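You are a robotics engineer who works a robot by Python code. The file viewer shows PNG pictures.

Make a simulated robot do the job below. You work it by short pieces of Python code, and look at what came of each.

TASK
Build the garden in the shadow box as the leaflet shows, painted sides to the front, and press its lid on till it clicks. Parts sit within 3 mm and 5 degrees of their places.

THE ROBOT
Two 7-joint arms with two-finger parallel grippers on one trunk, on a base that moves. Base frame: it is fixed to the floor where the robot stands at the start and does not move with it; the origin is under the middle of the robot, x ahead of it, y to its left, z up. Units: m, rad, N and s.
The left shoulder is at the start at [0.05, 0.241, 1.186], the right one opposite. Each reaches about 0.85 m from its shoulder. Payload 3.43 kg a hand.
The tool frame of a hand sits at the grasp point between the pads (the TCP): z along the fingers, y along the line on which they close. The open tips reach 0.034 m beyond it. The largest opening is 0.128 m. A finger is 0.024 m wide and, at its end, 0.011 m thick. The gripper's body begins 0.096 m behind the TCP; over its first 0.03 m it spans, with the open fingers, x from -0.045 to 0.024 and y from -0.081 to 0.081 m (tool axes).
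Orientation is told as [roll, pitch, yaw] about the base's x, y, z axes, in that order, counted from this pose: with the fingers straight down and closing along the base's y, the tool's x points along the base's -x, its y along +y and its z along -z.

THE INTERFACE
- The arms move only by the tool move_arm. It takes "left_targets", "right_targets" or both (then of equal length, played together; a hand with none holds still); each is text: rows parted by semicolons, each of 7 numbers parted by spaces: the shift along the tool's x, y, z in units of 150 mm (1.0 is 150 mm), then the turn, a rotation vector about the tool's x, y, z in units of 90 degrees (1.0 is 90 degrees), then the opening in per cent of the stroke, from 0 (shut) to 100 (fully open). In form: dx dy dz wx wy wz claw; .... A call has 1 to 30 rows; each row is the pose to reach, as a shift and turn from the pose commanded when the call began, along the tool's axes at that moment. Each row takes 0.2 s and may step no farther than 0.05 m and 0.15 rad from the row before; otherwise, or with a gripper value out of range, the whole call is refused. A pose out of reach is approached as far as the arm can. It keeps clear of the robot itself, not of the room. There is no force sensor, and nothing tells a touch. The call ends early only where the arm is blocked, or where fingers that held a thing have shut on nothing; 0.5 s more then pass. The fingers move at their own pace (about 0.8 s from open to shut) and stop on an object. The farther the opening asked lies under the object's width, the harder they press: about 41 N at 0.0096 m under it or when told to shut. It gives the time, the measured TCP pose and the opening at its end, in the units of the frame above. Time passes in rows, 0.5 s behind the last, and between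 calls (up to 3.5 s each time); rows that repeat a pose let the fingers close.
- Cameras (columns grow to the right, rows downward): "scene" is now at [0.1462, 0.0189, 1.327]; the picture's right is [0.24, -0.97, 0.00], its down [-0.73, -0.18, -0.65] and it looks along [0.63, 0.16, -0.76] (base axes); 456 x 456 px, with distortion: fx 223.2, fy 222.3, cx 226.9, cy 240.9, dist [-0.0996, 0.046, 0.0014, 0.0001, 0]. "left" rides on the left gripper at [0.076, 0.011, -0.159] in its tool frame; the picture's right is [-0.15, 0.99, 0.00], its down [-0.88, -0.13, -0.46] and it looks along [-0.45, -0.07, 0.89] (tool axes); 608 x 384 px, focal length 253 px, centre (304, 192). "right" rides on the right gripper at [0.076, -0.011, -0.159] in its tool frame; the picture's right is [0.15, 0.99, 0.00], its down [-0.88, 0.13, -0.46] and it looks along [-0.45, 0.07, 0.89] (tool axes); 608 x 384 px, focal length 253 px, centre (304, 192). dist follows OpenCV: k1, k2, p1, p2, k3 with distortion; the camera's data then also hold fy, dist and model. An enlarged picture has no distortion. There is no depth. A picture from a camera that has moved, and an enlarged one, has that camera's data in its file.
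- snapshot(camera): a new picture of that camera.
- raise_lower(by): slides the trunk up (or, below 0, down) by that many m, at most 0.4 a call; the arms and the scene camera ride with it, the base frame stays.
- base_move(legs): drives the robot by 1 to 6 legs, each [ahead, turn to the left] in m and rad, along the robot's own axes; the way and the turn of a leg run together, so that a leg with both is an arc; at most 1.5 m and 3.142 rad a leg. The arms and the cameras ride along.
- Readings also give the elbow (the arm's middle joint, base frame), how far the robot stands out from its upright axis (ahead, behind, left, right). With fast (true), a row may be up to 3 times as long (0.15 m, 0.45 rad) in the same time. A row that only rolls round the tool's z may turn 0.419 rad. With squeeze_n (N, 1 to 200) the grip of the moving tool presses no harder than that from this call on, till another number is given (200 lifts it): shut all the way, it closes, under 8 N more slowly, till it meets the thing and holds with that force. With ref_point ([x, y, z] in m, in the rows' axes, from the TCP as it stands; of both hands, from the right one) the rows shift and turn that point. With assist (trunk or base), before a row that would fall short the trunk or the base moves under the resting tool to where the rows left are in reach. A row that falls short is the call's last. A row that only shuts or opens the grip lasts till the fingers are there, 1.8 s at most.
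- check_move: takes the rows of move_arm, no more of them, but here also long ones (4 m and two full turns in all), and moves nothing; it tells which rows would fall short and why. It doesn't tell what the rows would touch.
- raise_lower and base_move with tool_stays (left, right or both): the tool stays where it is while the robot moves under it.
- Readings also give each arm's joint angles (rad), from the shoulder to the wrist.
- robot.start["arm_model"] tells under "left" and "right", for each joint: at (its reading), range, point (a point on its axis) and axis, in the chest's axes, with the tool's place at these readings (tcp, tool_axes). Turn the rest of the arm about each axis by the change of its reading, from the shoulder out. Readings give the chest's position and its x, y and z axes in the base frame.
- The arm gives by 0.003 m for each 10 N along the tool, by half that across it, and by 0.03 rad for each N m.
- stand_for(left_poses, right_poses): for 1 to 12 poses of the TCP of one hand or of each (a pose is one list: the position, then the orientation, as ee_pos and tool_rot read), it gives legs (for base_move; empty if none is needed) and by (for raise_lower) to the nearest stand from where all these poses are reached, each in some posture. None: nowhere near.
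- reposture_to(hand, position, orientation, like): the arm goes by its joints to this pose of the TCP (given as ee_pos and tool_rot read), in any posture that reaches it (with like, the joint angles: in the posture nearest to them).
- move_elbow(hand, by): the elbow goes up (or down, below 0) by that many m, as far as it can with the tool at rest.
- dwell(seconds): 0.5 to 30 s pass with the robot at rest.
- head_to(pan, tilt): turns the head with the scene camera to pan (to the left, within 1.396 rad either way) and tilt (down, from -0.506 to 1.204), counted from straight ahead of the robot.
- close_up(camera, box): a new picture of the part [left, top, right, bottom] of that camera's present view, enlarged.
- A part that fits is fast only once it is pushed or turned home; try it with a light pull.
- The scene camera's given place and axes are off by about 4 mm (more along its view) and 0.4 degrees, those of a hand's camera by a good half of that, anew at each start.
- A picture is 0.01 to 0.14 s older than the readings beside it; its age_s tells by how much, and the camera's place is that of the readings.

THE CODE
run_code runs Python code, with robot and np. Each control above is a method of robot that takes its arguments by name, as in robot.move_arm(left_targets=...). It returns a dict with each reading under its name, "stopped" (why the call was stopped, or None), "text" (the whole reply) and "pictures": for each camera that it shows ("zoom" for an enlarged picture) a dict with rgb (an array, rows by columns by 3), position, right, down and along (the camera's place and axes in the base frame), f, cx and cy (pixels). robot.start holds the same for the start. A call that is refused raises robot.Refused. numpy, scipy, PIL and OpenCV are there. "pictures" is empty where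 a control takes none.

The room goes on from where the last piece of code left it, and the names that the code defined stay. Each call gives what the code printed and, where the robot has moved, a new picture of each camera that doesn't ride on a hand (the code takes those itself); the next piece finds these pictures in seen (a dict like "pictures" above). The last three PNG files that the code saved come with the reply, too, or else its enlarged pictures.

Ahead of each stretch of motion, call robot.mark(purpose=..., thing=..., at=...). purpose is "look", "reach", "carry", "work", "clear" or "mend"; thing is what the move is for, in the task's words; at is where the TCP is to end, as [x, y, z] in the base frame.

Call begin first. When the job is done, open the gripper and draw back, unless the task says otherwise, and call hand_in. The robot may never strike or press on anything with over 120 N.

Request:
begin()

```text
The code runs in /workdir/runs/start0.
time_s: 0.0
left_ee_pos: [0.3081, 0.2104, 1.2375]
left_tool_rot: [0.001, 0.0, -0.001]
left_finger_gap: 0.1278
left_joint angles: [2.29, 0.841, -1.419, 1.899, -0.834, 2.011, -1.873]
left_elbow: [0.2127, 0.4575, 1.3358]
right_ee_pos: [0.3041, -0.0164, 1.2396]
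right_tool_rot: [0.0, 0.0, 0.001]
right_finger_gap: 0.1281
right_joint angles: [2.061, 0.197, -1.136, 1.639, -0.997, 2.005, -1.459]
right_elbow: [0.316, -0.2829, 1.3386]
trunk travel left (down, up): [-0.357, 0.044]
robot x, y, heading: [-0.0017, -0.0003, 0.001]
stands out: [0.38, 0.28, 0.523, 0.347]
chest position: [0.0003, -0.0002, 1.1864]
chest axes: [[1.0, 0.0, 0.0], [0.0, 1.0, 0.0], [0.0, 0.0, 1.0]]
head pan, tilt: [0.243, 0.859]
at 0 s; pictures: scene
```

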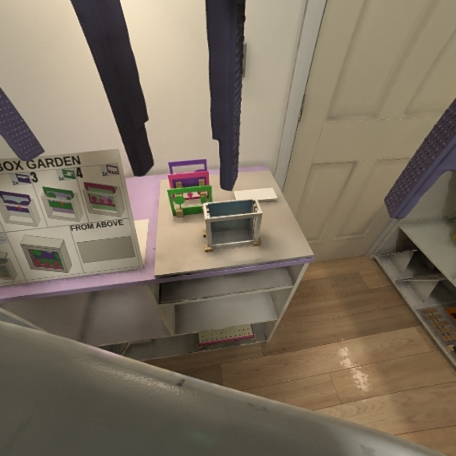

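```python
print(robot.start.keys())
print(robot.start['text'])
print(robot.start['arm_model'])
from PIL import Image
def save(p,name):
    Image.fromarray(np.asarray(p['rgb']).astype('uint8')).save(name)
r=robot.close_up(camera='scene',box=[0,140,150,290]); 
print(r['text']); z1=r['pictures']['zoom']; print({k:v for k,v in z1.items() if k!='rgb'}, z1['rgb'].shape); save(z1,'z1.png')
r=robot.close_up(camera='scene',box=[155,145,285,275]); z2=r['pictures']['zoom']; save(z2,'z2.png')
```

```text
dict_keys(['stopped', 'text', 'time_s', 'left_ee_pos', 'left_tool_rot', 'left_finger_gap', 'left_joint angles', 'left_elbow', 'right_ee_pos', 'right_tool_rot', 'right_finger_gap', 'right_joint angles', 'right_elbow', 'trunk travel left (down, up)', 'robot x, y, heading', 'stands out', 'chest position', 'chest axes', 'head pan, tilt', 'pictures', 'arm_model'])
time_s: 0.0
left_ee_pos: [0.3081, 0.2104, 1.2375]
left_tool_rot: [0.001, 0.0, -0.001]
left_finger_gap: 0.1278
left_joint angles: [2.29, 0.841, -1.419, 1.899, -0.834, 2.011, -1.873]
left_elbow: [0.2127, 0.4575, 1.3358]
right_ee_pos: [0.3041, -0.0164, 1.2396]
right_tool_rot: [0.0, 0.0, 0.001]
right_finger_gap: 0.1281
right_joint angles: [2.061, 0.197, -1.136, 1.639, -0.997, 2.005, -1.459]
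right_elbow: [0.316, -0.2829, 1.3386]
trunk travel left (down, up): [-0.357, 0.044]
robot x, y, heading: [-0.0017, -0.0003, 0.001]
stands out: [0.38, 0.28, 0.523, 0.347]
chest position: [0.0003, -0.0002, 1.1864]
chest axes: [[1.0, 0.0, 0.0], [0.0, 1.0, 0.0], [0.0, 0.0, 1.0]]
head pan, tilt: [0.243, 0.859]
{'left': {'at': [2.28917, 0.84107, -1.41948, 1.89857, -0.83409, 2.00992, -1.87344], 'range': [[-1.15192, 2.96706], [-0.40143, 2.56563], [-2.56563, 2.56563], [0.03491, 2.51327], [-2.86234, 2.86234], [-2.00713, 2.00713], [-3.00197, 3.00197]], 'point': [[0.05, 0.1768, 0.0], [0.05, 0.2412, 0.0], [0.0967, 0.3105, 0.0408], [0.2147, 0.459, 0.148], [0.253, 0.386, 0.201], [0.3081, 0.2097, 0.2877], [0.3081, 0.2097, 0.2327]], 'axis': [[0.0, -1.0, 0.0], [-0.6581, 0.0, 0.7529], [-0.5019, -0.7454, -0.4387], [0.7352, -0.1005, -0.6704], [-0.2697, 0.8639, -0.4253], [0.9546, 0.298, 0.0], [0.0, 0.0001, 1.0]], 'slides': [False, False, False, False, False, False, False], 'tcp': [0.3081, 0.2097, 0.0517], 'tool_axes': [[-1.0, 0.0, 0.0], [0.0, 1.0, -0.0001], [0.0, -0.0001, -1.0]]}, 'right': {'at': [2.06141, 0.19757, -1.13673, 1.63956, -0.99693, 2.00608, -1.45979], 'range': [[-1.15192, 2.96706], [-0.40143, 2.56563], [-2.56563, 2.56563], [0.03491, 2.51327], [-2.86234, 2.86234], [-2.00713, 2.00713], [-3.00197, 3.00197]], 'point': [[0.05, -0.1767, 0.0], [0.05, -0.2411, 0.0], [0.1304, -0.2594, 0.043], [0.3173, -0.2842, 0.1523], [0.3248, -0.2004, 0.2027], [0.3043, -0.0166, 0.2888], [0.3043, -0.0166, 0.2338]], 'axis': [[0.0, -1.0, 0.0], [0.4712, 0.0, -0.882], [0.8649, -0.1962, 0.4621], [-0.5003, -0.4124, 0.7613], [-0.1005, 0.901, 0.422], [-0.9938, -0.1108, -0.0001], [0.0, 0.0005, -1.0]], 'slides': [False, False, False, False, False, False, False], 'tcp': [0.3044, -0.0165, 0.0528], 'tool_axes': [[-1.0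, 0.0, 0.0], [0.0, 1.0, 0.0005], [0.0, 0.0005, -1.0]]}}
2.82 times; it has an f, cx and cy of its own
{'position': array([0.1462, 0.0189, 1.327 ]), 'right': array([ 0.2404, -0.9707,  0.    ]), 'down': array([-0.7347, -0.182 , -0.6535]), 'along': array([ 0.6344,  0.1571, -0.7569]), 'f': 628.4, 'cx': 675.4, 'cy': 306.3, 'age_s': 0.026} (456, 456, 3)
at 0 s; pictures: z1.png, z2.png
```

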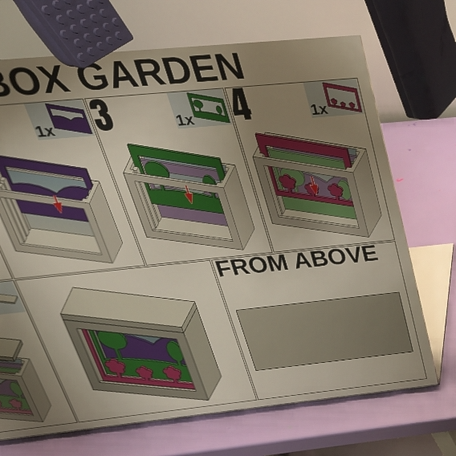

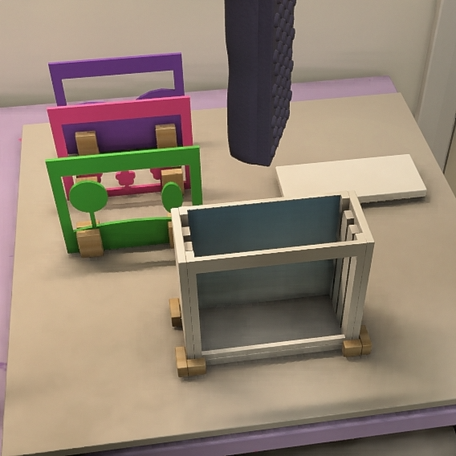

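```python
for c in ['left','right']:
    r=robot.snapshot(camera=c); p=r['pictures'][c]; print({k:v for k,v in p.items() if k!='rgb'}); save(p,c+'.png')
```

```text
{'position': array([0.2315, 0.2232, 1.3972]), 'right': array([ 0.1474,  0.989 , -0.0014]), 'down': array([ 0.8802, -0.1305,  0.4563]), 'along': array([ 0.4511, -0.0685, -0.8898]), 'f': 252.8, 'cx': 304.0, 'cy': 192.0, 'age_s': 0.038}
{'position': array([ 0.2284, -0.0278,  1.3984]), 'right': array([-1.443e-01,  9.895e-01,  7.000e-04]), 'down': array([0.8805, 0.1281, 0.4564]), 'along': array([ 0.4515,  0.0665, -0.8898]), 'f': 252.8, 'cx': 304.0, 'cy': 192.0, 'age_s': 0.045}
at 0 s; pictures: left.png, right.png
```

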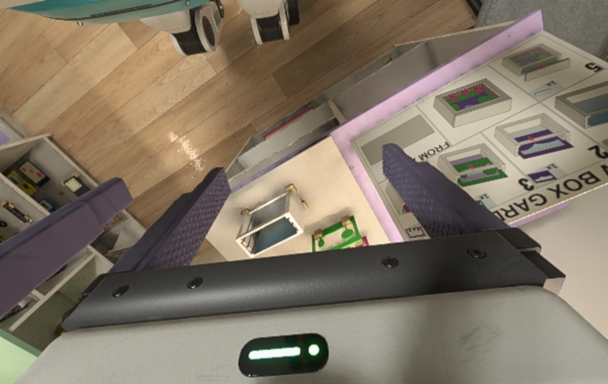

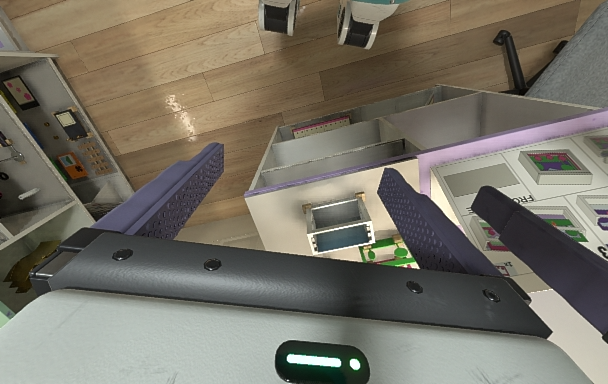

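```python
import pickle
P={}
def cu(name,cam,box):
    r=robot.close_up(camera=cam,box=box); p=r['pictures']['zoom']; P[name]=p
    im=Image.fromarray(np.asarray(p['rgb']).astype('uint8'))
    im.resize((im.width*2,im.height*2),Image.LANCZOS).save(name+'.png')
    print(name,r['text'],p['rgb'].shape,{k:v for k,v in p.items() if k!='rgb'})
    return p
cu('sbox','scene',[195,185,271,261])
cu('rbox','right',[290,192,390,256])
cu('lbox','left',[220,180,340,256])
```

```text
sbox 5.92 times; it has an f, cx and cy of its own (456, 456, 3) {'position': array([0.1462, 0.0189, 1.327 ]), 'right': array([ 0.2404, -0.9707,  0.    ]), 'down': array([-0.7347, -0.182 , -0.6535]), 'along': array([ 0.6344,  0.1571, -0.7569]), 'f': 1321.2, 'cx': 191.1, 'cy': 335.7, 'age_s': 0.026}
rbox 6.00 times; it has an f, cx and cy of its own (384, 608, 3) {'position': array([ 0.2284, -0.0278,  1.3984]), 'right': array([-1.443e-01,  9.895e-01,  7.000e-04]), 'down': array([0.8805, 0.1281, 0.4564]), 'along': array([ 0.4515,  0.0665, -0.8898]), 'f': 1517.0, 'cx': 88.0, 'cy': 0.0, 'age_s': 0.045}
lbox 5.05 times; it has an f, cx and cy of its own (384, 608, 3) {'position': array([0.2315, 0.2232, 1.3972]), 'right': array([ 0.1474,  0.989 , -0.0014]), 'down': array([ 0.8802, -0.1305,  0.4563]), 'along': array([ 0.4511, -0.0685, -0.8898]), 'f': 1277.5, 'cx': 425.3, 'cy': 60.6, 'age_s': 0.038}
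at 0 s; pictures: sbox.png, rbox.png, lbox.png
```

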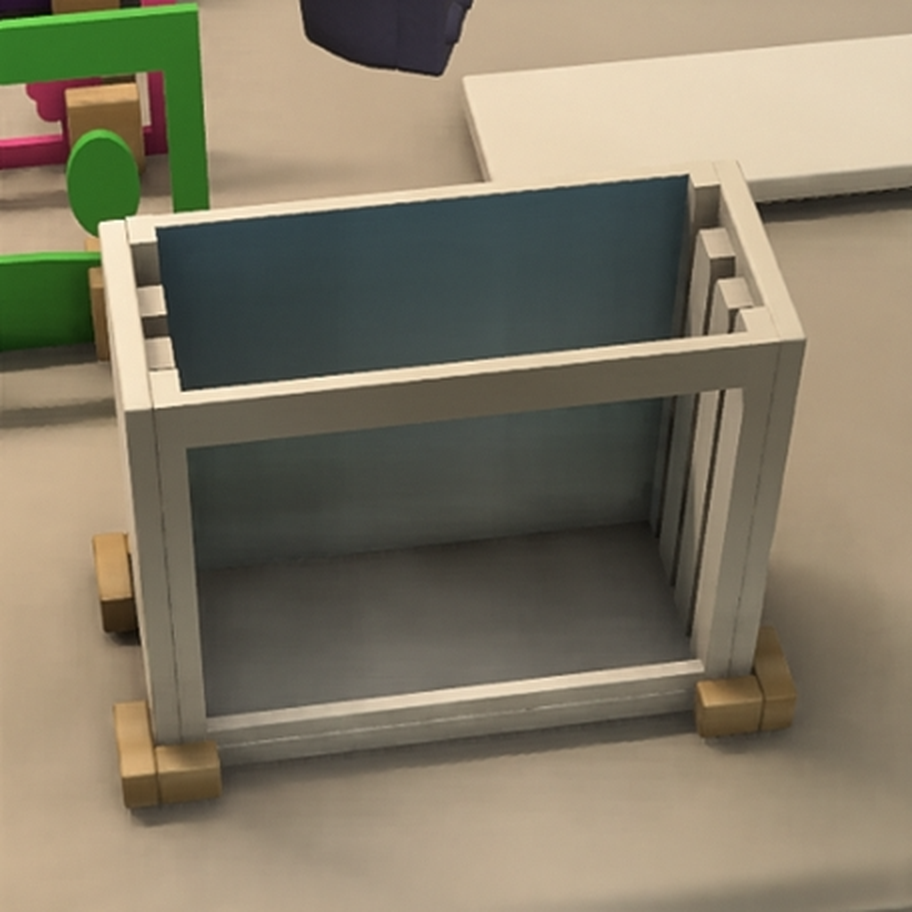

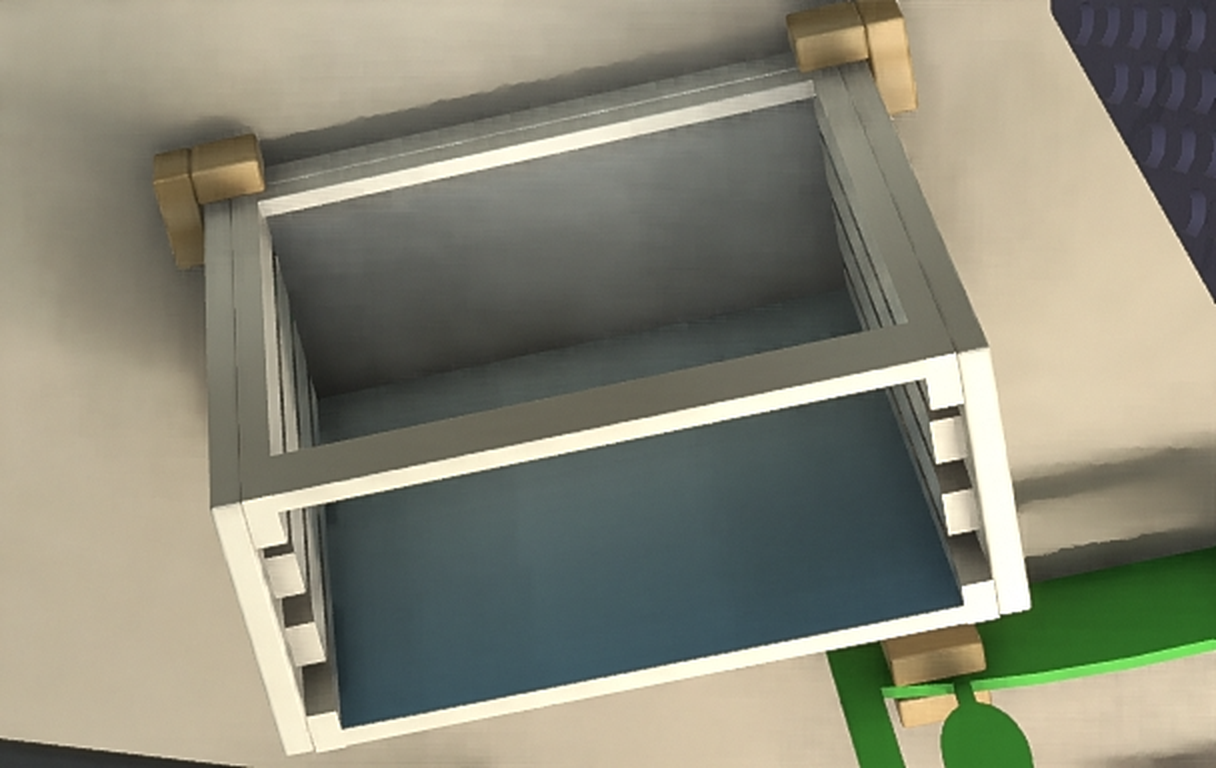

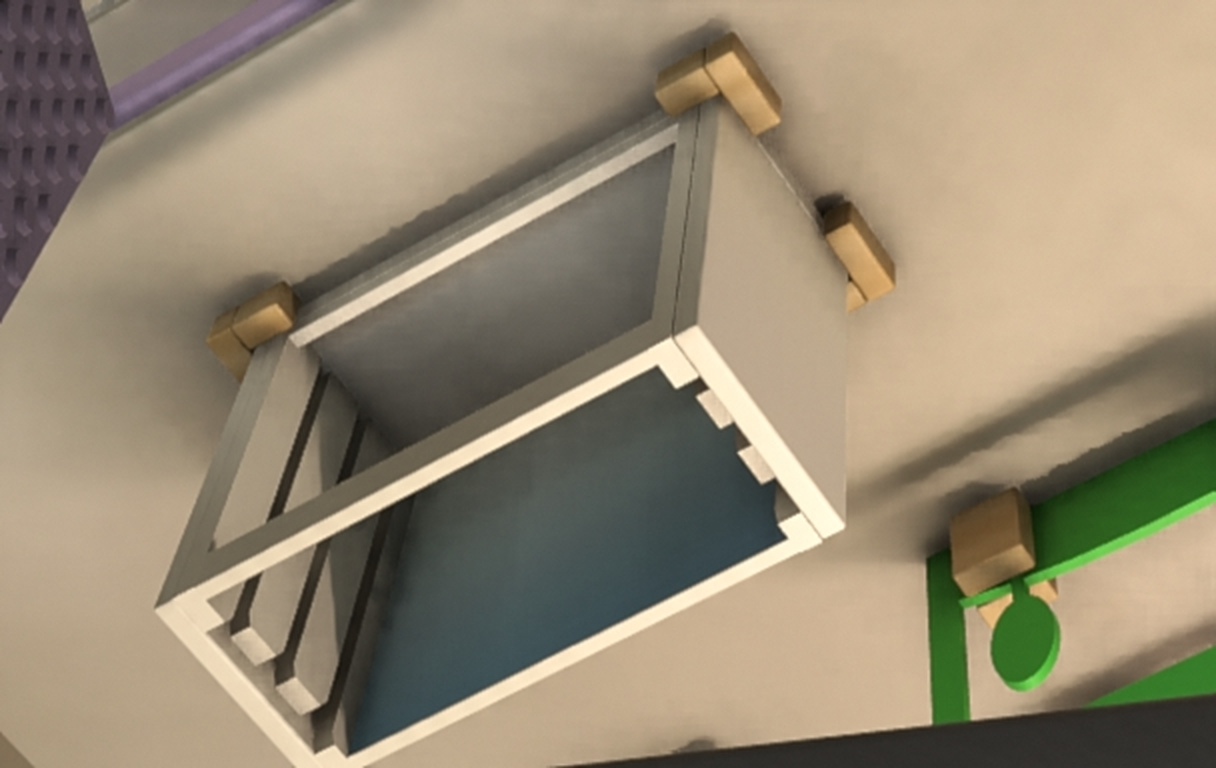

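```python
def cur(name,cam,box,rot=180,s=2):
    r=robot.close_up(camera=cam,box=box); p=r['pictures']['zoom']; P[name]=p
    im=Image.fromarray(np.asarray(p['rgb']).astype('uint8'))
    im.resize((im.width*s,im.height*s),Image.LANCZOS).rotate(rot).save(name+'.png')
cur('leaf1','left',[420,20,608,200])
cur('leaf2','left',[490,30,608,130])
cur('leaf3','scene',[0,165,130,280],0)
```

```text
at 0 s; pictures: leaf1.png, leaf2.png, leaf3.png
```

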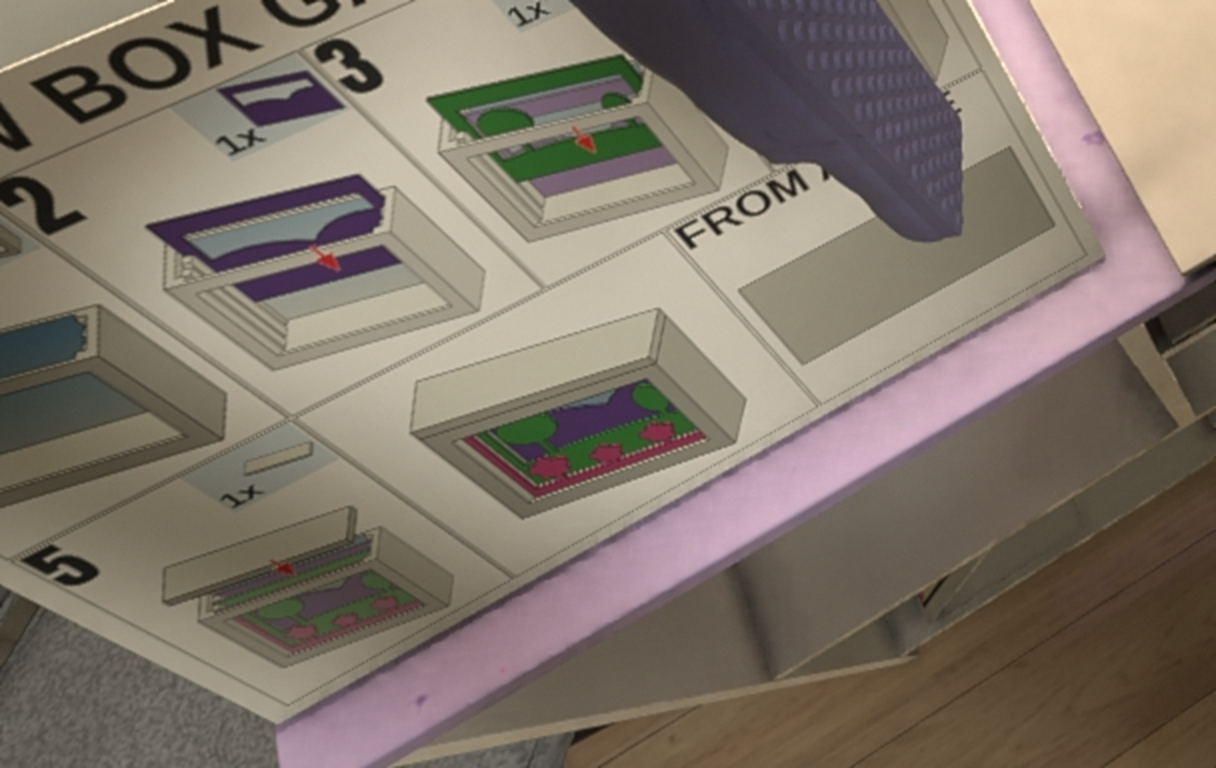

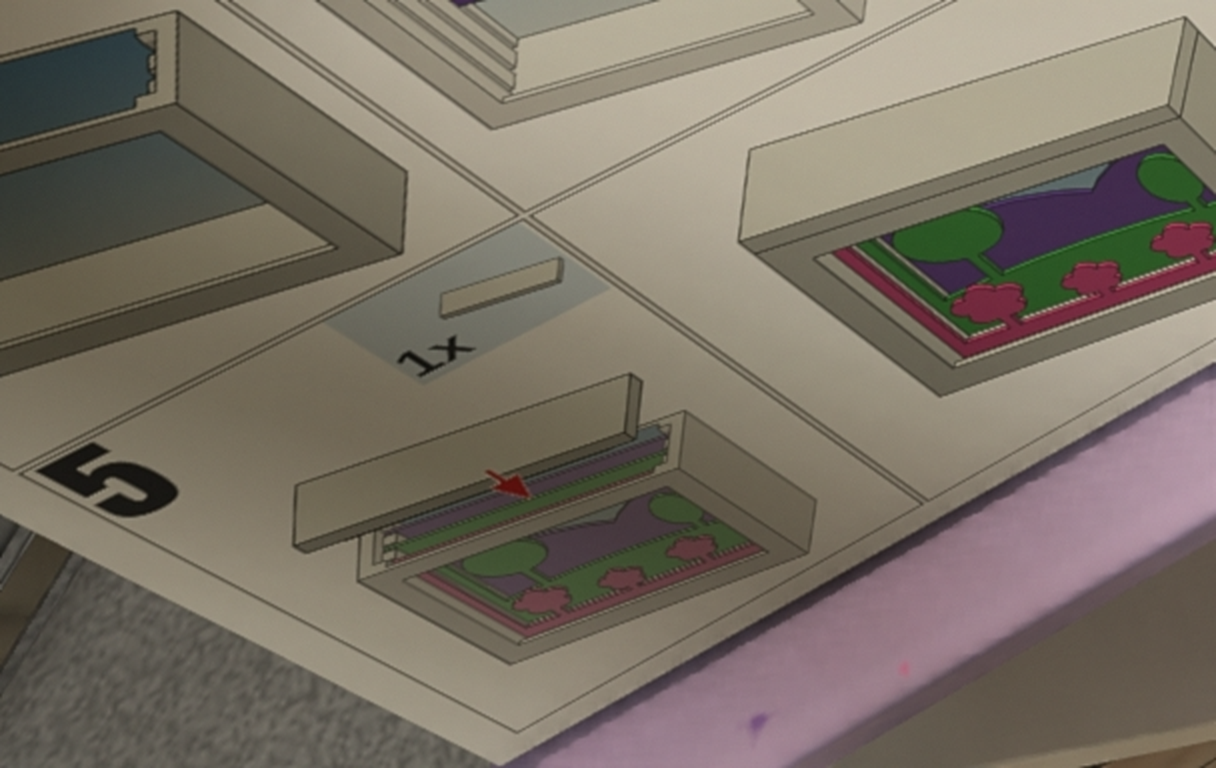

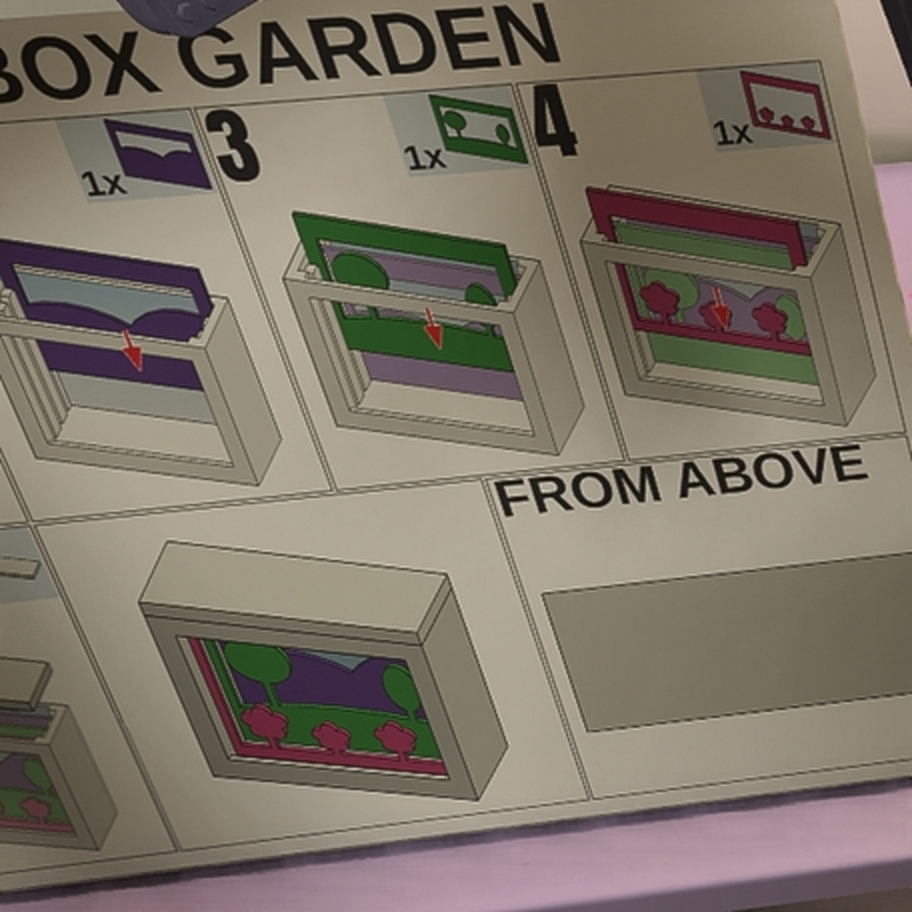

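```python
cu('srack','scene',[152,152,228,228])
cu('slid','scene',[216,160,292,236])
cu('rrack','right',[335,215,435,279])
```

```text
srack 5.79 times; it has an f, cx and cy of its own (456, 456, 3) {'position': array([0.1462, 0.0189, 1.327 ]), 'right': array([ 0.2404, -0.9707,  0.    ]), 'down': array([-0.7347, -0.182 , -0.6535]), 'along': array([ 0.6344,  0.1571, -0.7569]), 'f': 1292.3, 'cx': 447.5, 'cy': 531.0, 'age_s': 0.026}
slid 5.83 times; it has an f, cx and cy of its own (456, 456, 3) {'position': array([0.1462, 0.0189, 1.327 ]), 'right': array([ 0.2404, -0.9707,  0.    ]), 'down': array([-0.7347, -0.182 , -0.6535]), 'along': array([ 0.6344,  0.1571, -0.7569]), 'f': 1301.3, 'cx': 66.2, 'cy': 484.4, 'age_s': 0.026}
rrack 6.00 times; it has an f, cx and cy of its own (384, 608, 3) {'position': array([ 0.2284, -0.0278,  1.3984]), 'right': array([-1.443e-01,  9.895e-01,  7.000e-04]), 'down': array([0.8805, 0.1281, 0.4564]), 'along': array([ 0.4515,  0.0665, -0.8898]), 'f': 1517.0, 'cx': -182.0, 'cy': -138.0, 'age_s': 0.045}
at 0 s; pictures: srack.png, slid.png, rrack.png
```

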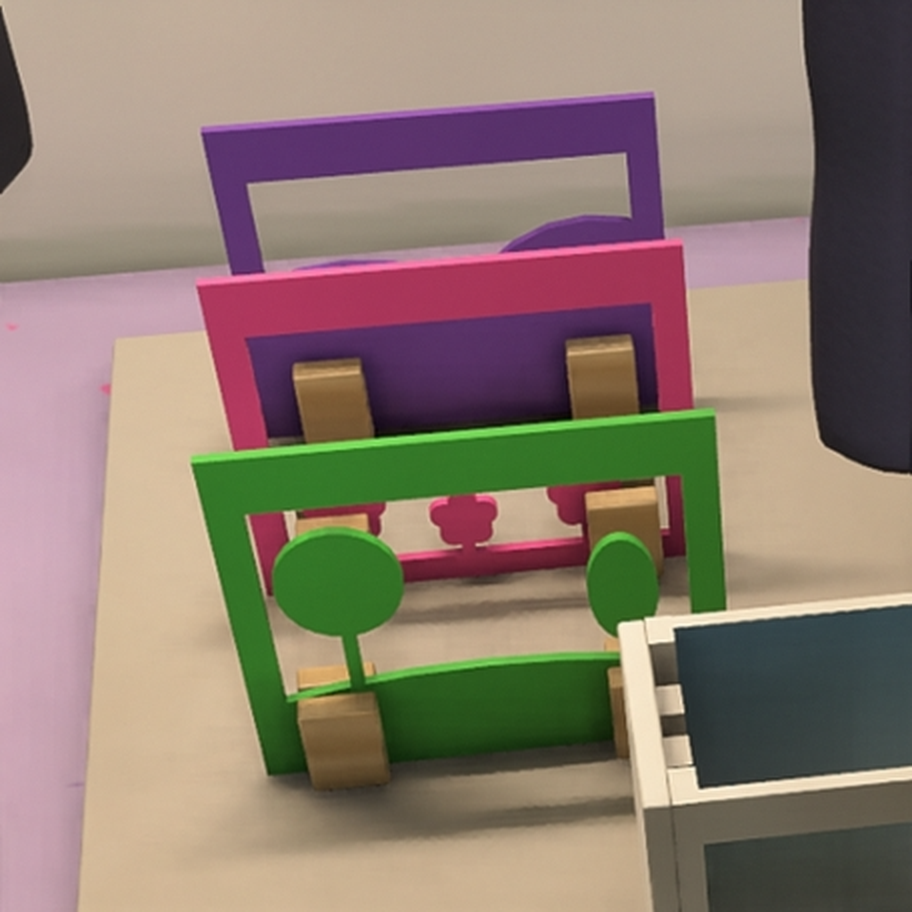

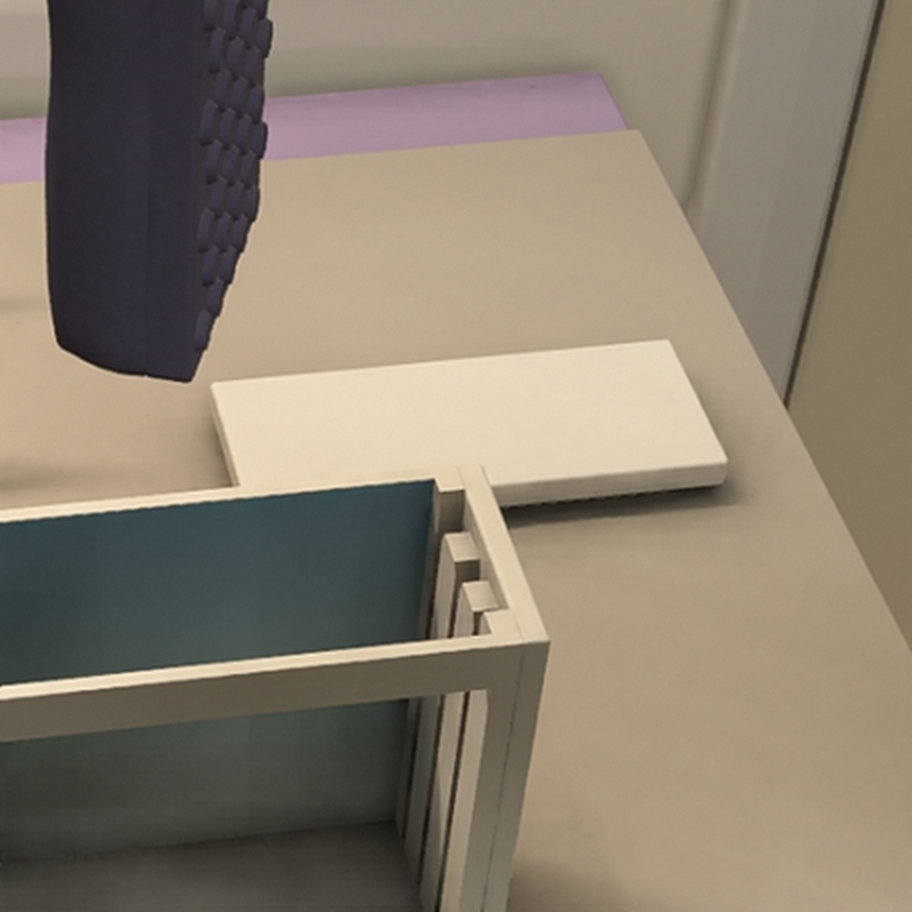

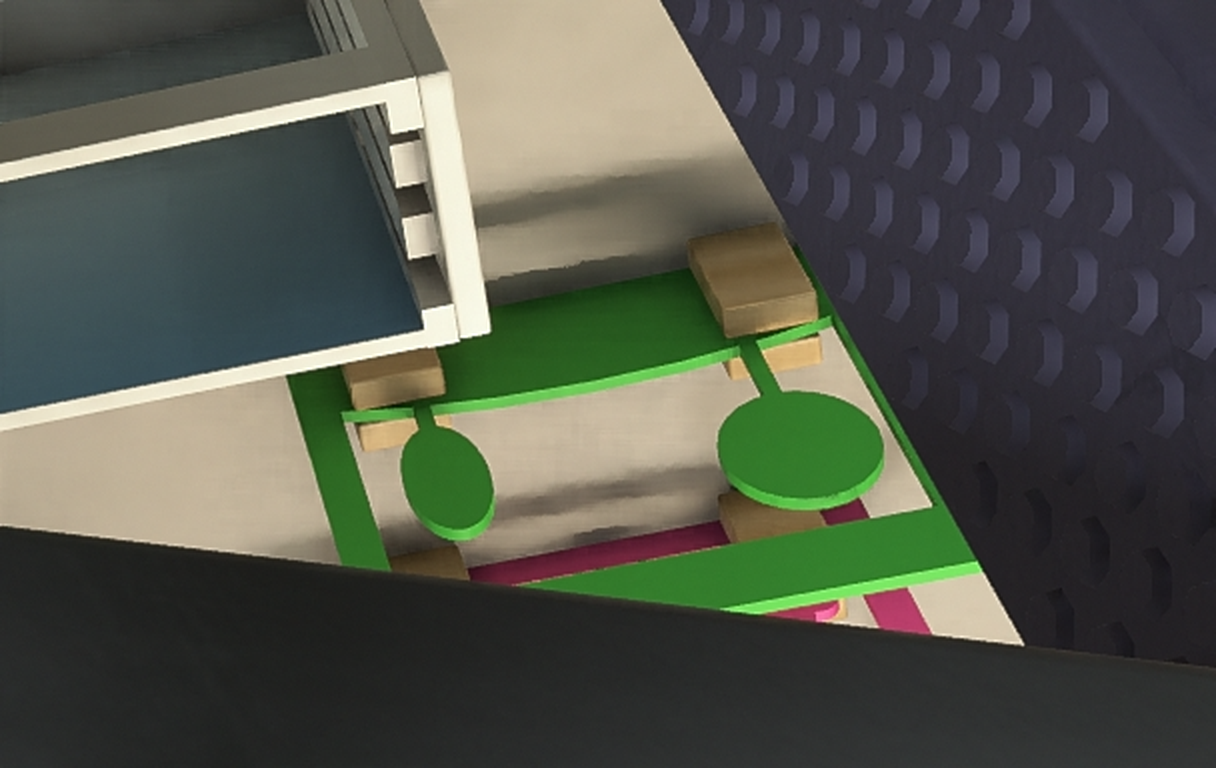

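```python
np.set_printoptions(precision=4,suppress=True)
def ray(p,uv,s=2):
    if isinstance(p,str): p=P[p]
    u,v=uv[0]/s,uv[1]/s
    d=np.array(p['along'])+(u-p['cx'])/p['f']*np.array(p['right'])+(v-p['cy'])/p['f']*np.array(p['down'])
    return np.array(p['position'],float),d/np.linalg.norm(d)
def tri(obs,s=2):
    A=np.zeros((3,3));b=np.zeros(3);R=[]
    for n,uv in obs:
        o,d=ray(n,uv,s);M=np.eye(3)-np.outer(d,d);A+=M;b+=M@o;R.append((o,M))
    x=np.linalg.solve(A,b)
    return x,np.array([np.linalg.norm(M@(x-o)) for o,M in R])*1000
def onz(n,uv,z,s=2):
    o,d=ray(n,uv,s); return o+d*(z-o[2])/d[2]
def proj(p,X,s=2):
    if isinstance(p,str): p=P[p]
    d=np.array(X)-p['position']; z=d@p['along']
    return np.stack([p['cx']+p['f']*(d@p['right'])/z,p['cy']+p['f']*(d@p['down'])/z],-1)*s
pts={'FL':[('sbox',(125,411)),('rbox',(989,347)),('lbox',(695,325))],
'FR':[('sbox',(805,339)),('rbox',(212,507)),('lbox',(156,609))],
'BL':[('sbox',(100,222)),('rbox',(1030,609)),('lbox',(845,526))],
'BR':[('sbox',(737,161)),('rbox',(287,755))],
'winBL':[('sbox',(205,731)),('rbox',(812,81)),('lbox',(679,124))],
'winBR':[('sbox',(702,673)),('rbox',(259,203)),('lbox',(289,337))],
'winTL':[('sbox',(187,448)),('rbox',(907,322)),('lbox',(652,318))],
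'winTR':[('sbox',(745,388)),('rbox',(270,457)),('lbox',(209,551))],
}
for k,o in pts.items():
    print(k,*tri(o), tri(o[1:])[0] if len(o)>2 else '')
```

```text
FL [0.4894 0.1525 0.9737] [4.7501 4.3221 3.4215] [0.4941 0.1522 0.9625]
FR [0.542  0.0289 0.9725] [5.0795 4.4977 3.5798] [0.5481 0.0257 0.9607]
BL [0.5415 0.1742 0.9738] [4.8717 4.3755 3.7314] [0.5476 0.1745 0.9622]
BR [0.589  0.0489 0.9798] [4.1932 4.1932] 
winBL [0.4942 0.1425 0.875 ] [4.8747 4.6821 2.9924] [0.4992 0.1417 0.8616]
winBR [0.5378 0.039  0.8744] [4.8461 4.5269 3.1716] [0.5435 0.036  0.8614]
winTL [0.4938 0.1422 0.9618] [4.8886 4.3939 3.589 ] [0.4987 0.1417 0.95  ]
winTR [0.5376 0.0388 0.961 ] [5.127  4.5358 3.9922] [0.5437 0.0359 0.9489]
at 0 s; pictures: none, as the robot has not moved
```

```python
from scipy.optimize import least_squares
from scipy.spatial.transform import Rotation as Rot
CAM={}  # picture -> camera
for n in P: CAM[n]={'s':'scene','r':'right','l':'left'}[n[0]]
CAM['leaf3']='scene'
def corr(p,e):
    R=np.stack([p['right'],p['down'],p['along']],1).astype(float)
    U,_,Vt=np.linalg.svd(R);R=U@Vt
    q=dict(p); q['position']=np.array(p['position'])+R@e[:3]
    R2=R@Rot.from_rotvec(e[3:]).as_matrix()
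    q['right'],q['down'],q['along']=R2.T
    return q
SIG={'scene':np.r_[.004,.004,.006,[np.radians(.4)]*3],'left':np.r_[.0023,.0023,.003,[np.radians(.23)]*3],'right':np.r_[.0023,.0023,.003,[np.radians(.23)]*3]}
cams=['scene','left','right']
def boxpt(b,l):
    c,s=np.cos(b[3]),np.sin(b[3])
    return np.array([b[0]+c*l[0]-s*l[1],b[1]+s*l[0]+c*l[1],b[2]+l[2]])
def model(x):
    b=x[18:22];W,D,w,t,h=x[22:27]
    L={'FL':(-D/2,W/2,0),'FR':(-D/2,-W/2,0),'BL':(D/2,W/2,0),'BR':(D/2,-W/2,0),'winTL':(-D/2,w/2,-t),'winTR':(-D/2,-w/2,-t),'winBL':(-D/2,w/2,-h),'winBR':(-D/2,-w/2,-h)}
    return {k:boxpt(b,l) for k,l in L.items()}
def res(x):
    E={c:x[6*i:6*i+6] for i,c in enumerate(cams)};M=model(x);r=[]
    for k,o in pts.items():
        for n,uv in o: r+=list((proj(corr(P[n],E[CAM[n]]),M[k])-uv)/1.5)
    for c in cams: r+=list(E[c]/SIG[c])
    return np.array(r)
x0=np.r_[np.zeros(18),.545,.1,.965,.4,.137,.058,.114,.012,.1]
s=least_squares(res,x0,x_scale=1e-3);x=s.x
cov=np.linalg.inv(s.jac.T@s.jac);sd=np.sqrt(np.diag(cov))
print(s.cost);print(x[:18].reshape(3,6));print(x[18:],sd[18:],np.degrees(x[21]))
E={c:x[6*i:6*i+6] for i,c in enumerate(cams)}
def C(n): return corr(P[n],E[CAM[n]])
print('block bottom',tri([(C('sbox'),(125,808)),(C('lbox'),(733,32))]))
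print('green BR',tri([(C('srack'),(621,584)),(C('lbox'),(1023,640)),(C('rrack'),(446,478))]))
print('holder',tri([(C('srack'),(313,790)),(C('rrack'),(776,222))]))
```

```text
8.786987724293722
[[ 0.0004  0.007   0.0014  0.0002  0.006  -0.0013]
 [-0.0008  0.002  -0.0022  0.0003 -0.0002  0.0005]
 [ 0.0014  0.0004  0.0011  0.0014  0.0019 -0.0013]]
[0.5434 0.1005 0.9685 0.3961 0.1351 0.057  0.1129 0.0117 0.0987] [0.0049 0.0019 0.0064 0.003  0.0019 0.0008 0.0016 0.0003 0.0015] 22.69409070491004
block bottom (array([0.4803, 0.1565, 0.856 ]), array([0.0956, 0.0956]))
green BR (array([0.6274, 0.2045, 0.907 ]), array([0.5321, 0.1556, 0.6802]))
holder (array([0.5882, 0.2806, 0.8552]), array([0.0826, 0.0826]))
at 0 s; pictures: none, as the robot has not moved
```

```python
b=x[18:22].copy()
def tobox(X,b=b):
    c,s=np.cos(b[3]),np.sin(b[3]);d=np.array(X)-b[:3]
    return np.array([c*d[0]+s*d[1],-s*d[0]+c*d[1],d[2]])
zt=0.8555
gbl=onz(C('srack'),(269,775),zt);print('green bottom left',gbl,tobox(gbl))
for z in [0.955,0.96]:
  print(z)
  for k,uv in {'gTL':(192,461),'gTR':(715,413),'pTL':(197,285),'pTR':(682,243),'vTL':(202,131),'vTR':(654,95)}.items():
    X=onz(C('srack'),uv,z);print(k,X,tobox(X))
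for k,uv in {'pBL':(270,594),'pBR':(686,555),'matBL':(115,339)}.items():
    X=onz(C('srack'),uv,zt);print(k,X,tobox(X))
for z in [0.864,0.868]:
  for k,uv in {'lidBL':(211,384),'lidBR':(668,340),'lidFR':(728,463)}.items():
    X=onz(C('slid'),uv,z);print(k,X,tobox(X))
X=onz(C('slid'),(600,72),zt-.005);print('table back right',X,tobox(X))
for c in ['left','right']:
    P[c[0]+'0']=robot.snapshot(camera=c)['pictures'][c];CAM[c[0]+'0']=c
for uv in [(246,192),(418,154)]:
    X=onz(C('r0'),uv,zt-.005,1);print('table front',X,tobox(X))
for uv in [(275,33),(355,46)]:
    X=onz(C('r0'),uv,0.05,1);print('wheel',X,tobox(X))
print('robot',tobox([0,0,0]))
# slots
for k,o in {'Lrib0':[('rbox',(930,408)),('lbox',(676,389))],'Lrib1a':[('rbox',(930,421)),('lbox',(696,397))],'Lrib1b':[('rbox',(935,463)),('lbox',(720,429))],'Lrib2a':[('rbox',(942,495)),('lbox',(737,453))],'Lrib2b':[('rbox',(948,535)),('lbox',(761,485))],'Lrib3':[('rbox',(960,586)),('lbox',(778,525))],'Lback':[('rbox',(963,604)),('lbox',(788,539))],'Lfront':[('rbox',(925,379)),('lbox',(658,366))]}.items():
    X,e=tri([(C(n),uv) for n,uv in o]);print(k,tobox(X)*1000,e)
```

```text
green bottom left [0.5905 0.294  0.8555] [ 0.1181  0.1603 -0.113 ]
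0.955
gTL [0.5905 0.2943 0.955 ] [ 0.1182  0.1606 -0.0135]
gTR [0.6386 0.1811 0.955 ] [ 0.1189  0.0377 -0.0135]
pTL [0.6589 0.3231 0.955 ] [ 0.1925  0.1608 -0.0135]
pTR [0.7075 0.2102 0.955 ] [ 0.1937  0.0379 -0.0135]
vTL [0.7284 0.3522 0.955 ] [ 0.2678  0.1609 -0.0135]
vTR [0.7769 0.2392 0.955 ] [ 0.269   0.0379 -0.0135]
0.96
gTL [0.5843 0.2905 0.96  ] [ 0.1111  0.1595 -0.0085]
gTR [0.6318 0.1789 0.96  ] [ 0.1118  0.0382 -0.0085]
pTL [0.6519 0.319  0.96  ] [ 0.1843  0.1597 -0.0085]
pTR [0.6998 0.2076 0.96  ] [ 0.1856  0.0385 -0.0085]
vTL [0.7204 0.3477 0.96  ] [ 0.2587  0.1598 -0.0085]
vTR [0.7682 0.2362 0.96  ] [ 0.2598  0.0385 -0.0085]
pBL [0.6601 0.3228 0.8555] [ 0.1935  0.1601 -0.113 ]
pBR [0.7055 0.2143 0.8555] [ 0.1934  0.0425 -0.113 ]
matBL [0.765  0.4187 0.8555] [ 0.3272  0.208  -0.113 ]
lidBL [0.7482 0.1398 0.864 ] [ 0.2041 -0.0427 -0.1045]
lidBR [0.8018 0.0141 0.864 ] [ 0.205  -0.1793 -0.1045]
lidFR [ 0.7482 -0.0083  0.864 ] [ 0.147  -0.1794 -0.1045]
lidBL [0.7429 0.1387 0.868 ] [ 0.1988 -0.0417 -0.1005]
lidBR [0.796  0.0142 0.868 ] [ 0.1997 -0.1771 -0.1005]
lidFR [ 0.7429 -0.0081  0.868 ] [ 0.1422 -0.1771 -0.1005]
table back right [0.9688 0.0529 0.8505] [ 0.3741 -0.2081 -0.118 ]
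table front [ 0.526  -0.1238  0.8505] [-0.1025 -0.2002 -0.118 ]
table front [0.3727 0.2563 0.8505] [-0.0973  0.2096 -0.118 ]
wheel [ 0.1291 -0.1714  0.05  ] [-0.4872 -0.091  -0.9185]
wheel [0.1258 0.1992 0.05  ] [-0.3471  0.2522 -0.9185]
robot [-0.5401  0.1169 -0.9685]
Lrib0 [-18.0925  56.268   -0.0747] [0.3162 0.3162]
Lrib1a [-11.6248  56.5434  -5.2368] [0.2365 0.2365]
Lrib1b [-2.1538 56.26   -5.8444] [0.1938 0.1938]
Lrib2a [ 4.184  56.4206 -4.9092] [0.1421 0.1421]
Lrib2b [13.6101 56.2966 -5.3579] [0.2739 0.2739]
Lrib3 [20.7068 56.1995  0.1708] [0.255 0.255]
Lback [24.6773 56.1664  0.3291] [0.2642 0.2642]
Lfront [-24.5902  56.2444   0.2628] [0.2164 0.2164]
at 0 s; pictures: none, as the robot has not moved
```

```python
AM=robot.start['arm_model']
R0=np.diag([-1.,1,-1])
def rpy2R(r): return Rot.from_euler('xyz',r).as_matrix()@R0
def R2rpy(R): return Rot.from_matrix(R@R0.T).as_euler('xyz')
def fk(h,q):
    m=AM[h];R=np.eye(3);t=np.zeros(3);ps=[]
    for i in range(7):
        p=np.array(m['point'][i]);a=np.array(m['axis'][i]);a=a/np.linalg.norm(a)
        ps.append(R@p+t)
        Ri=Rot.from_rotvec(a*(q[i]-m['at'][i])).as_matrix()
        t=t+R@(p-Ri@p);R=R@Ri
    return R@np.array(m['tcp'])+t,R@np.array(m['tool_axes']).T,np.array(ps)
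def ik(h,p,R,q0):
    rg=np.array(AM[h]['range'])
    def f(q):
        a,B,_=fk(h,q);return np.r_[(a-p)*100,Rot.from_matrix(B@R.T).as_rotvec()*30,(q-q0)*0.05]
    s=least_squares(f,np.clip(q0,rg[:,0]+1e-4,rg[:,1]-1e-4),bounds=(rg[:,0],rg[:,1]));return s.x,np.linalg.norm(s.fun[:3])*10
print('leaflet digit 3',tri([(C('leaf3'),(232,145)),(C('leaf1'),(1216-350,768-66))]))
X3=tri([(C('leaf3'),(232,145)),(C('leaf1'),(1216-350,768-66))])[0];print(tobox(X3))
T={'purple':(0.268,0.099,0.013),'purpleUp':(0.268,0.099,0.135),'green':(0.1185,.099,.013),'boxUp':(0,0,.145),'box':(0,0,.035),'lid':(.171,-.11,-.075)}
for yaw in [b[3]+np.pi/2,b[3]-np.pi/2]:
    poses=[list(boxpt(b,l))+[0,0,yaw] for l in T.values()]
    print(robot.stand_for(left_poses=poses)['text'])
    for d in [0.17]:
        q=np.array(AM['left']['at']);q[6]+=yaw
        for k,l in T.items():
            q,e=ik('left',boxpt(b,l)-[d,0,1.186],rpy2R([0,0,yaw]),q);print(d,k,q.round(2),round(e,1),fk('left',q)[2][3]+[d,0,1.186])
print(robot.stand_for(right_poses=poses)['text'])
cur('rbase','right',[200,0,480,130],0,1);cur('lbase','left',[0,0,330,130],0,2)
```

```text
leaflet digit 3 (array([0.4393, 0.523 , 1.0616]), array([0.4175, 0.4175]))
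[0.067  0.4299 0.0931]
legs: [[0.15, 0.0], [0.0, -0.524]]
by: 0.0
0.17 purple [ 1.75  0.65 -1.79  1.13 -1.39  1.53 -0.71] 0.0 [0.4758 0.4125 1.2272]
0.17 purpleUp [ 1.93  0.57 -1.74  0.98 -1.33  1.76 -0.77] 0.0 [0.4747 0.3929 1.2786]
0.17 green [ 1.83  0.89 -1.8   1.86 -1.42  1.5  -0.22] 0.0 [0.4244 0.4697 1.2359]
0.17 boxUp [ 2.09  0.55 -1.63  1.89 -1.09  1.64  0.17] 0.0 [0.4586 0.3875 1.3207]
0.17 box [ 1.91  0.57 -1.77  2.03 -1.31  1.44  0.24] 0.0 [0.4772 0.3918 1.2736]
0.17 lid [ 1.6   0.15 -1.85  0.99 -1.4   1.36 -0.35] 0.0 [0.5295 0.2674 1.189 ]
legs: [[0.15, 0.0], [0.0, -0.524]]
by: 0.0
0.17 purple [ 2.15  0.62 -2.4   1.82 -1.57  1.   -3.  ] 77.4 [0.4455 0.411  1.3156]
0.17 purpleUp [ 1.81  0.75 -1.49  1.72 -1.57  1.77 -3.  ] 108.9 [0.4539 0.4367 1.2455]
0.17 green [ 1.72  0.86 -1.66  2.05 -1.57  1.58 -3.  ] 40.9 [0.4362 0.462  1.2171]
0.17 boxUp [ 1.94  0.55 -1.46  1.89 -1.17  1.75 -2.92] 0.0 [0.4751 0.3866 1.2873]
0.17 box [ 1.76  0.58 -1.6   2.03 -1.4   1.57 -2.88] 0.0 [0.485  0.3954 1.2354]
0.17 lid [ 1.68  0.25 -1.94  1.43 -1.57  1.22 -3.  ] 43.3 [0.5238 0.2998 1.2134]
legs: [[0.0, 1.25], [0.2372, 0.0], [0.0, -0.202]]
by: 0.0
at 0 s; pictures: scene, rbase.png, lbase.png
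```

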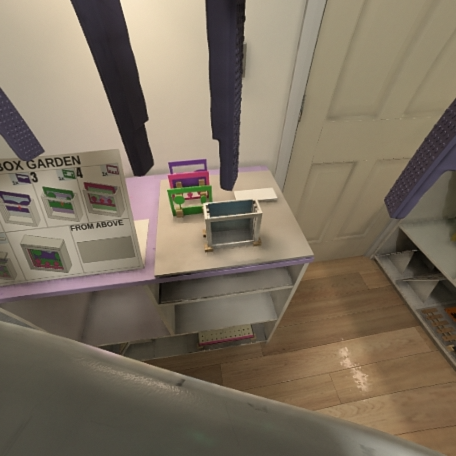

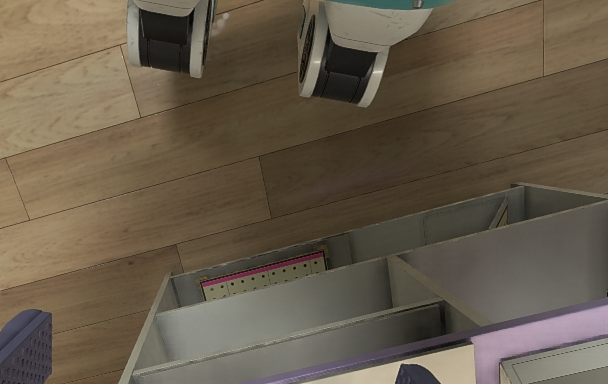

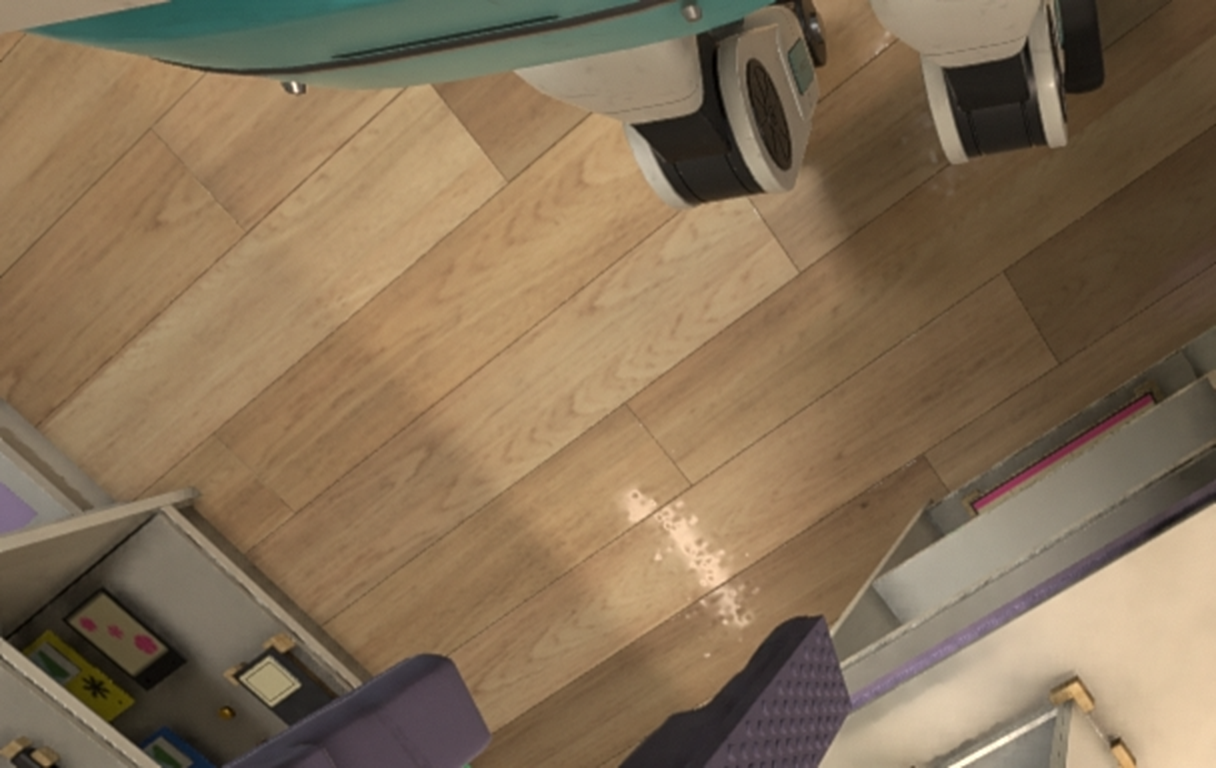

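```python
for a,c in [((335*2,103*2),(1010,153)),((165*2,70*2),(725,198)),((372*2,107*2),(1065,146))]:
    X,e=tri([(C('rbase') if 'rbase' in CAM else corr(P['rbase'],E['right']),a),(corr(P['lbase'],E['left']),c)]);print(X,e,tobox(X))
CAM['rbase']='right';CAM['lbase']='left'
# leaflet plane
A=[tri([(C('leaf3'),a),(C('leaf1'),(1216-c[0],768-c[1]))]) for a,c in [((195,108),(303,50)),((333,490),(543,288)),((590,798),(817,405)),((177,850),(513,577)),((487,478),(668,230))]]
for X,e in A: print(X,tobox(X),e)
Q=np.array([a[0] for a in A]);n=np.linalg.svd(Q-Q.mean(0))[2][2]
o,d=ray(corr(z1,E['scene']),(360,36),1);X=o+d*((Q.mean(0)-o)@n)/(d@n);print('leaflet top right',X,tobox(X))
```

```text
[0.1586 0.133  0.4379] [1.4095 1.4095] [-0.3425  0.1785 -0.5305]
[ 0.1553 -0.1254  0.4496] [0.9783 0.9783] [-0.4452 -0.0587 -0.5188]
[0.1602 0.1836 0.4666] [1.1253 1.1253] [-0.3215  0.2245 -0.5019]
[0.4416 0.5308 1.0721] [0.0721 0.4362 0.1037] [0.2773 0.2773]
[0.3843 0.5092 0.9619] [ 0.0109  0.4384 -0.0066] [0.2397 0.2397]
[0.3445 0.4405 0.8511] [-0.0523  0.3904 -0.1174] [0.1726 0.1726]
[0.2887 0.5732 0.851 ] [-0.0526  0.5344 -0.1175] [0.0709 0.0709]
[0.4018 0.4614 0.9623] [ 0.0086  0.3876 -0.0062] [0.0443 0.0443]
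leaflet top right [0.5308 0.3526 1.098 ] [0.0857 0.2374 0.1295]
at 0 s; pictures: none, as the robot has not moved
```

```python
robot.mark(purpose='reach',thing='purple hills panel',at=[0.478,0.21,1.2375])
r=robot.base_move(legs=[[0.17,0.0]]);print(r['text']);last=r
```

```text
time_s: 1.3
left_ee_pos: [0.4827, 0.2094, 1.2375]
left_tool_rot: [0.001, 0.005, 0.001]
left_finger_gap: 0.1278
left_joint angles: [2.288, 0.841, -1.421, 1.897, -0.833, 2.011, -1.874]
left_elbow: [0.3872, 0.4599, 1.3356]
right_ee_pos: [0.4786, -0.0167, 1.238]
right_tool_rot: [0.001, 0.007, 0.0]
right_finger_gap: 0.1281
right_joint angles: [2.061, 0.197, -1.136, 1.637, -0.997, 2.007, -1.461]
right_elbow: [0.4905, -0.2828, 1.3406]
trunk travel left (down, up): [-0.357, 0.044]
robot x, y, heading: [0.1685, 0.0002, 0.003]
stands out: [0.383, 0.28, 0.523, 0.347]
chest position: [0.173, -0.0007, 1.1857]
chest axes: [[1.0, 0.0, -0.0029], [0.0, 1.0, 0.0], [0.0029, 0.0, 1.0]]
head pan, tilt: [0.243, 0.86]
at 1 s; pictures: scene
```

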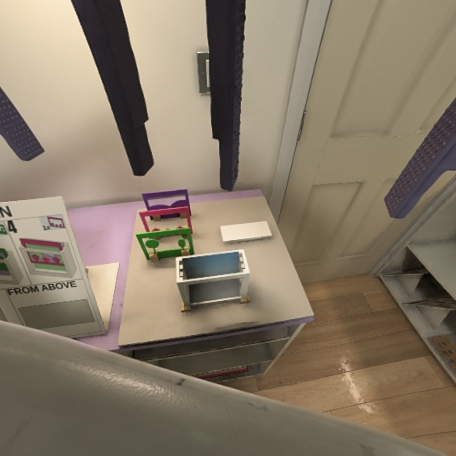

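```python
SET={n:0 for n in P}
curset=1
def cu(name,cam,box,show=True,rot=0):
    r=robot.close_up(camera=cam,box=[int(round(v)) for v in box]); p=r['pictures']['zoom']; P[name]=p;CAM[name]=cam;SET[name]=curset
    if show:
        im=Image.fromarray(np.asarray(p['rgb']).astype('uint8'))
        im.resize((im.width*2,im.height*2),Image.LANCZOS).rotate(rot).save(name+'.png')
    return p
def snap(name,cam,show=True):
    p=robot.snapshot(camera=cam)['pictures'][cam];P[name]=p;CAM[name]=cam;SET[name]=curset
    if show:
        im=Image.fromarray(np.asarray(p['rgb']).astype('uint8'))
        im.resize((im.width*2,im.height*2),Image.LANCZOS).save(name+'.png')
    return p
p=cu('s1sw','scene',[140,30,300,230]);print(p['position'],p['along'],seen['scene']['position'],seen['scene']['along'])
snap('l1','left');snap('r1','right');
```

```text
[0.3209 0.0189 1.3264] [ 0.6313  0.1568 -0.7595] [0.3209 0.0189 1.3264] [ 0.6313  0.1568 -0.7595]
at 1 s; pictures: s1sw.png, l1.png, r1.png
```

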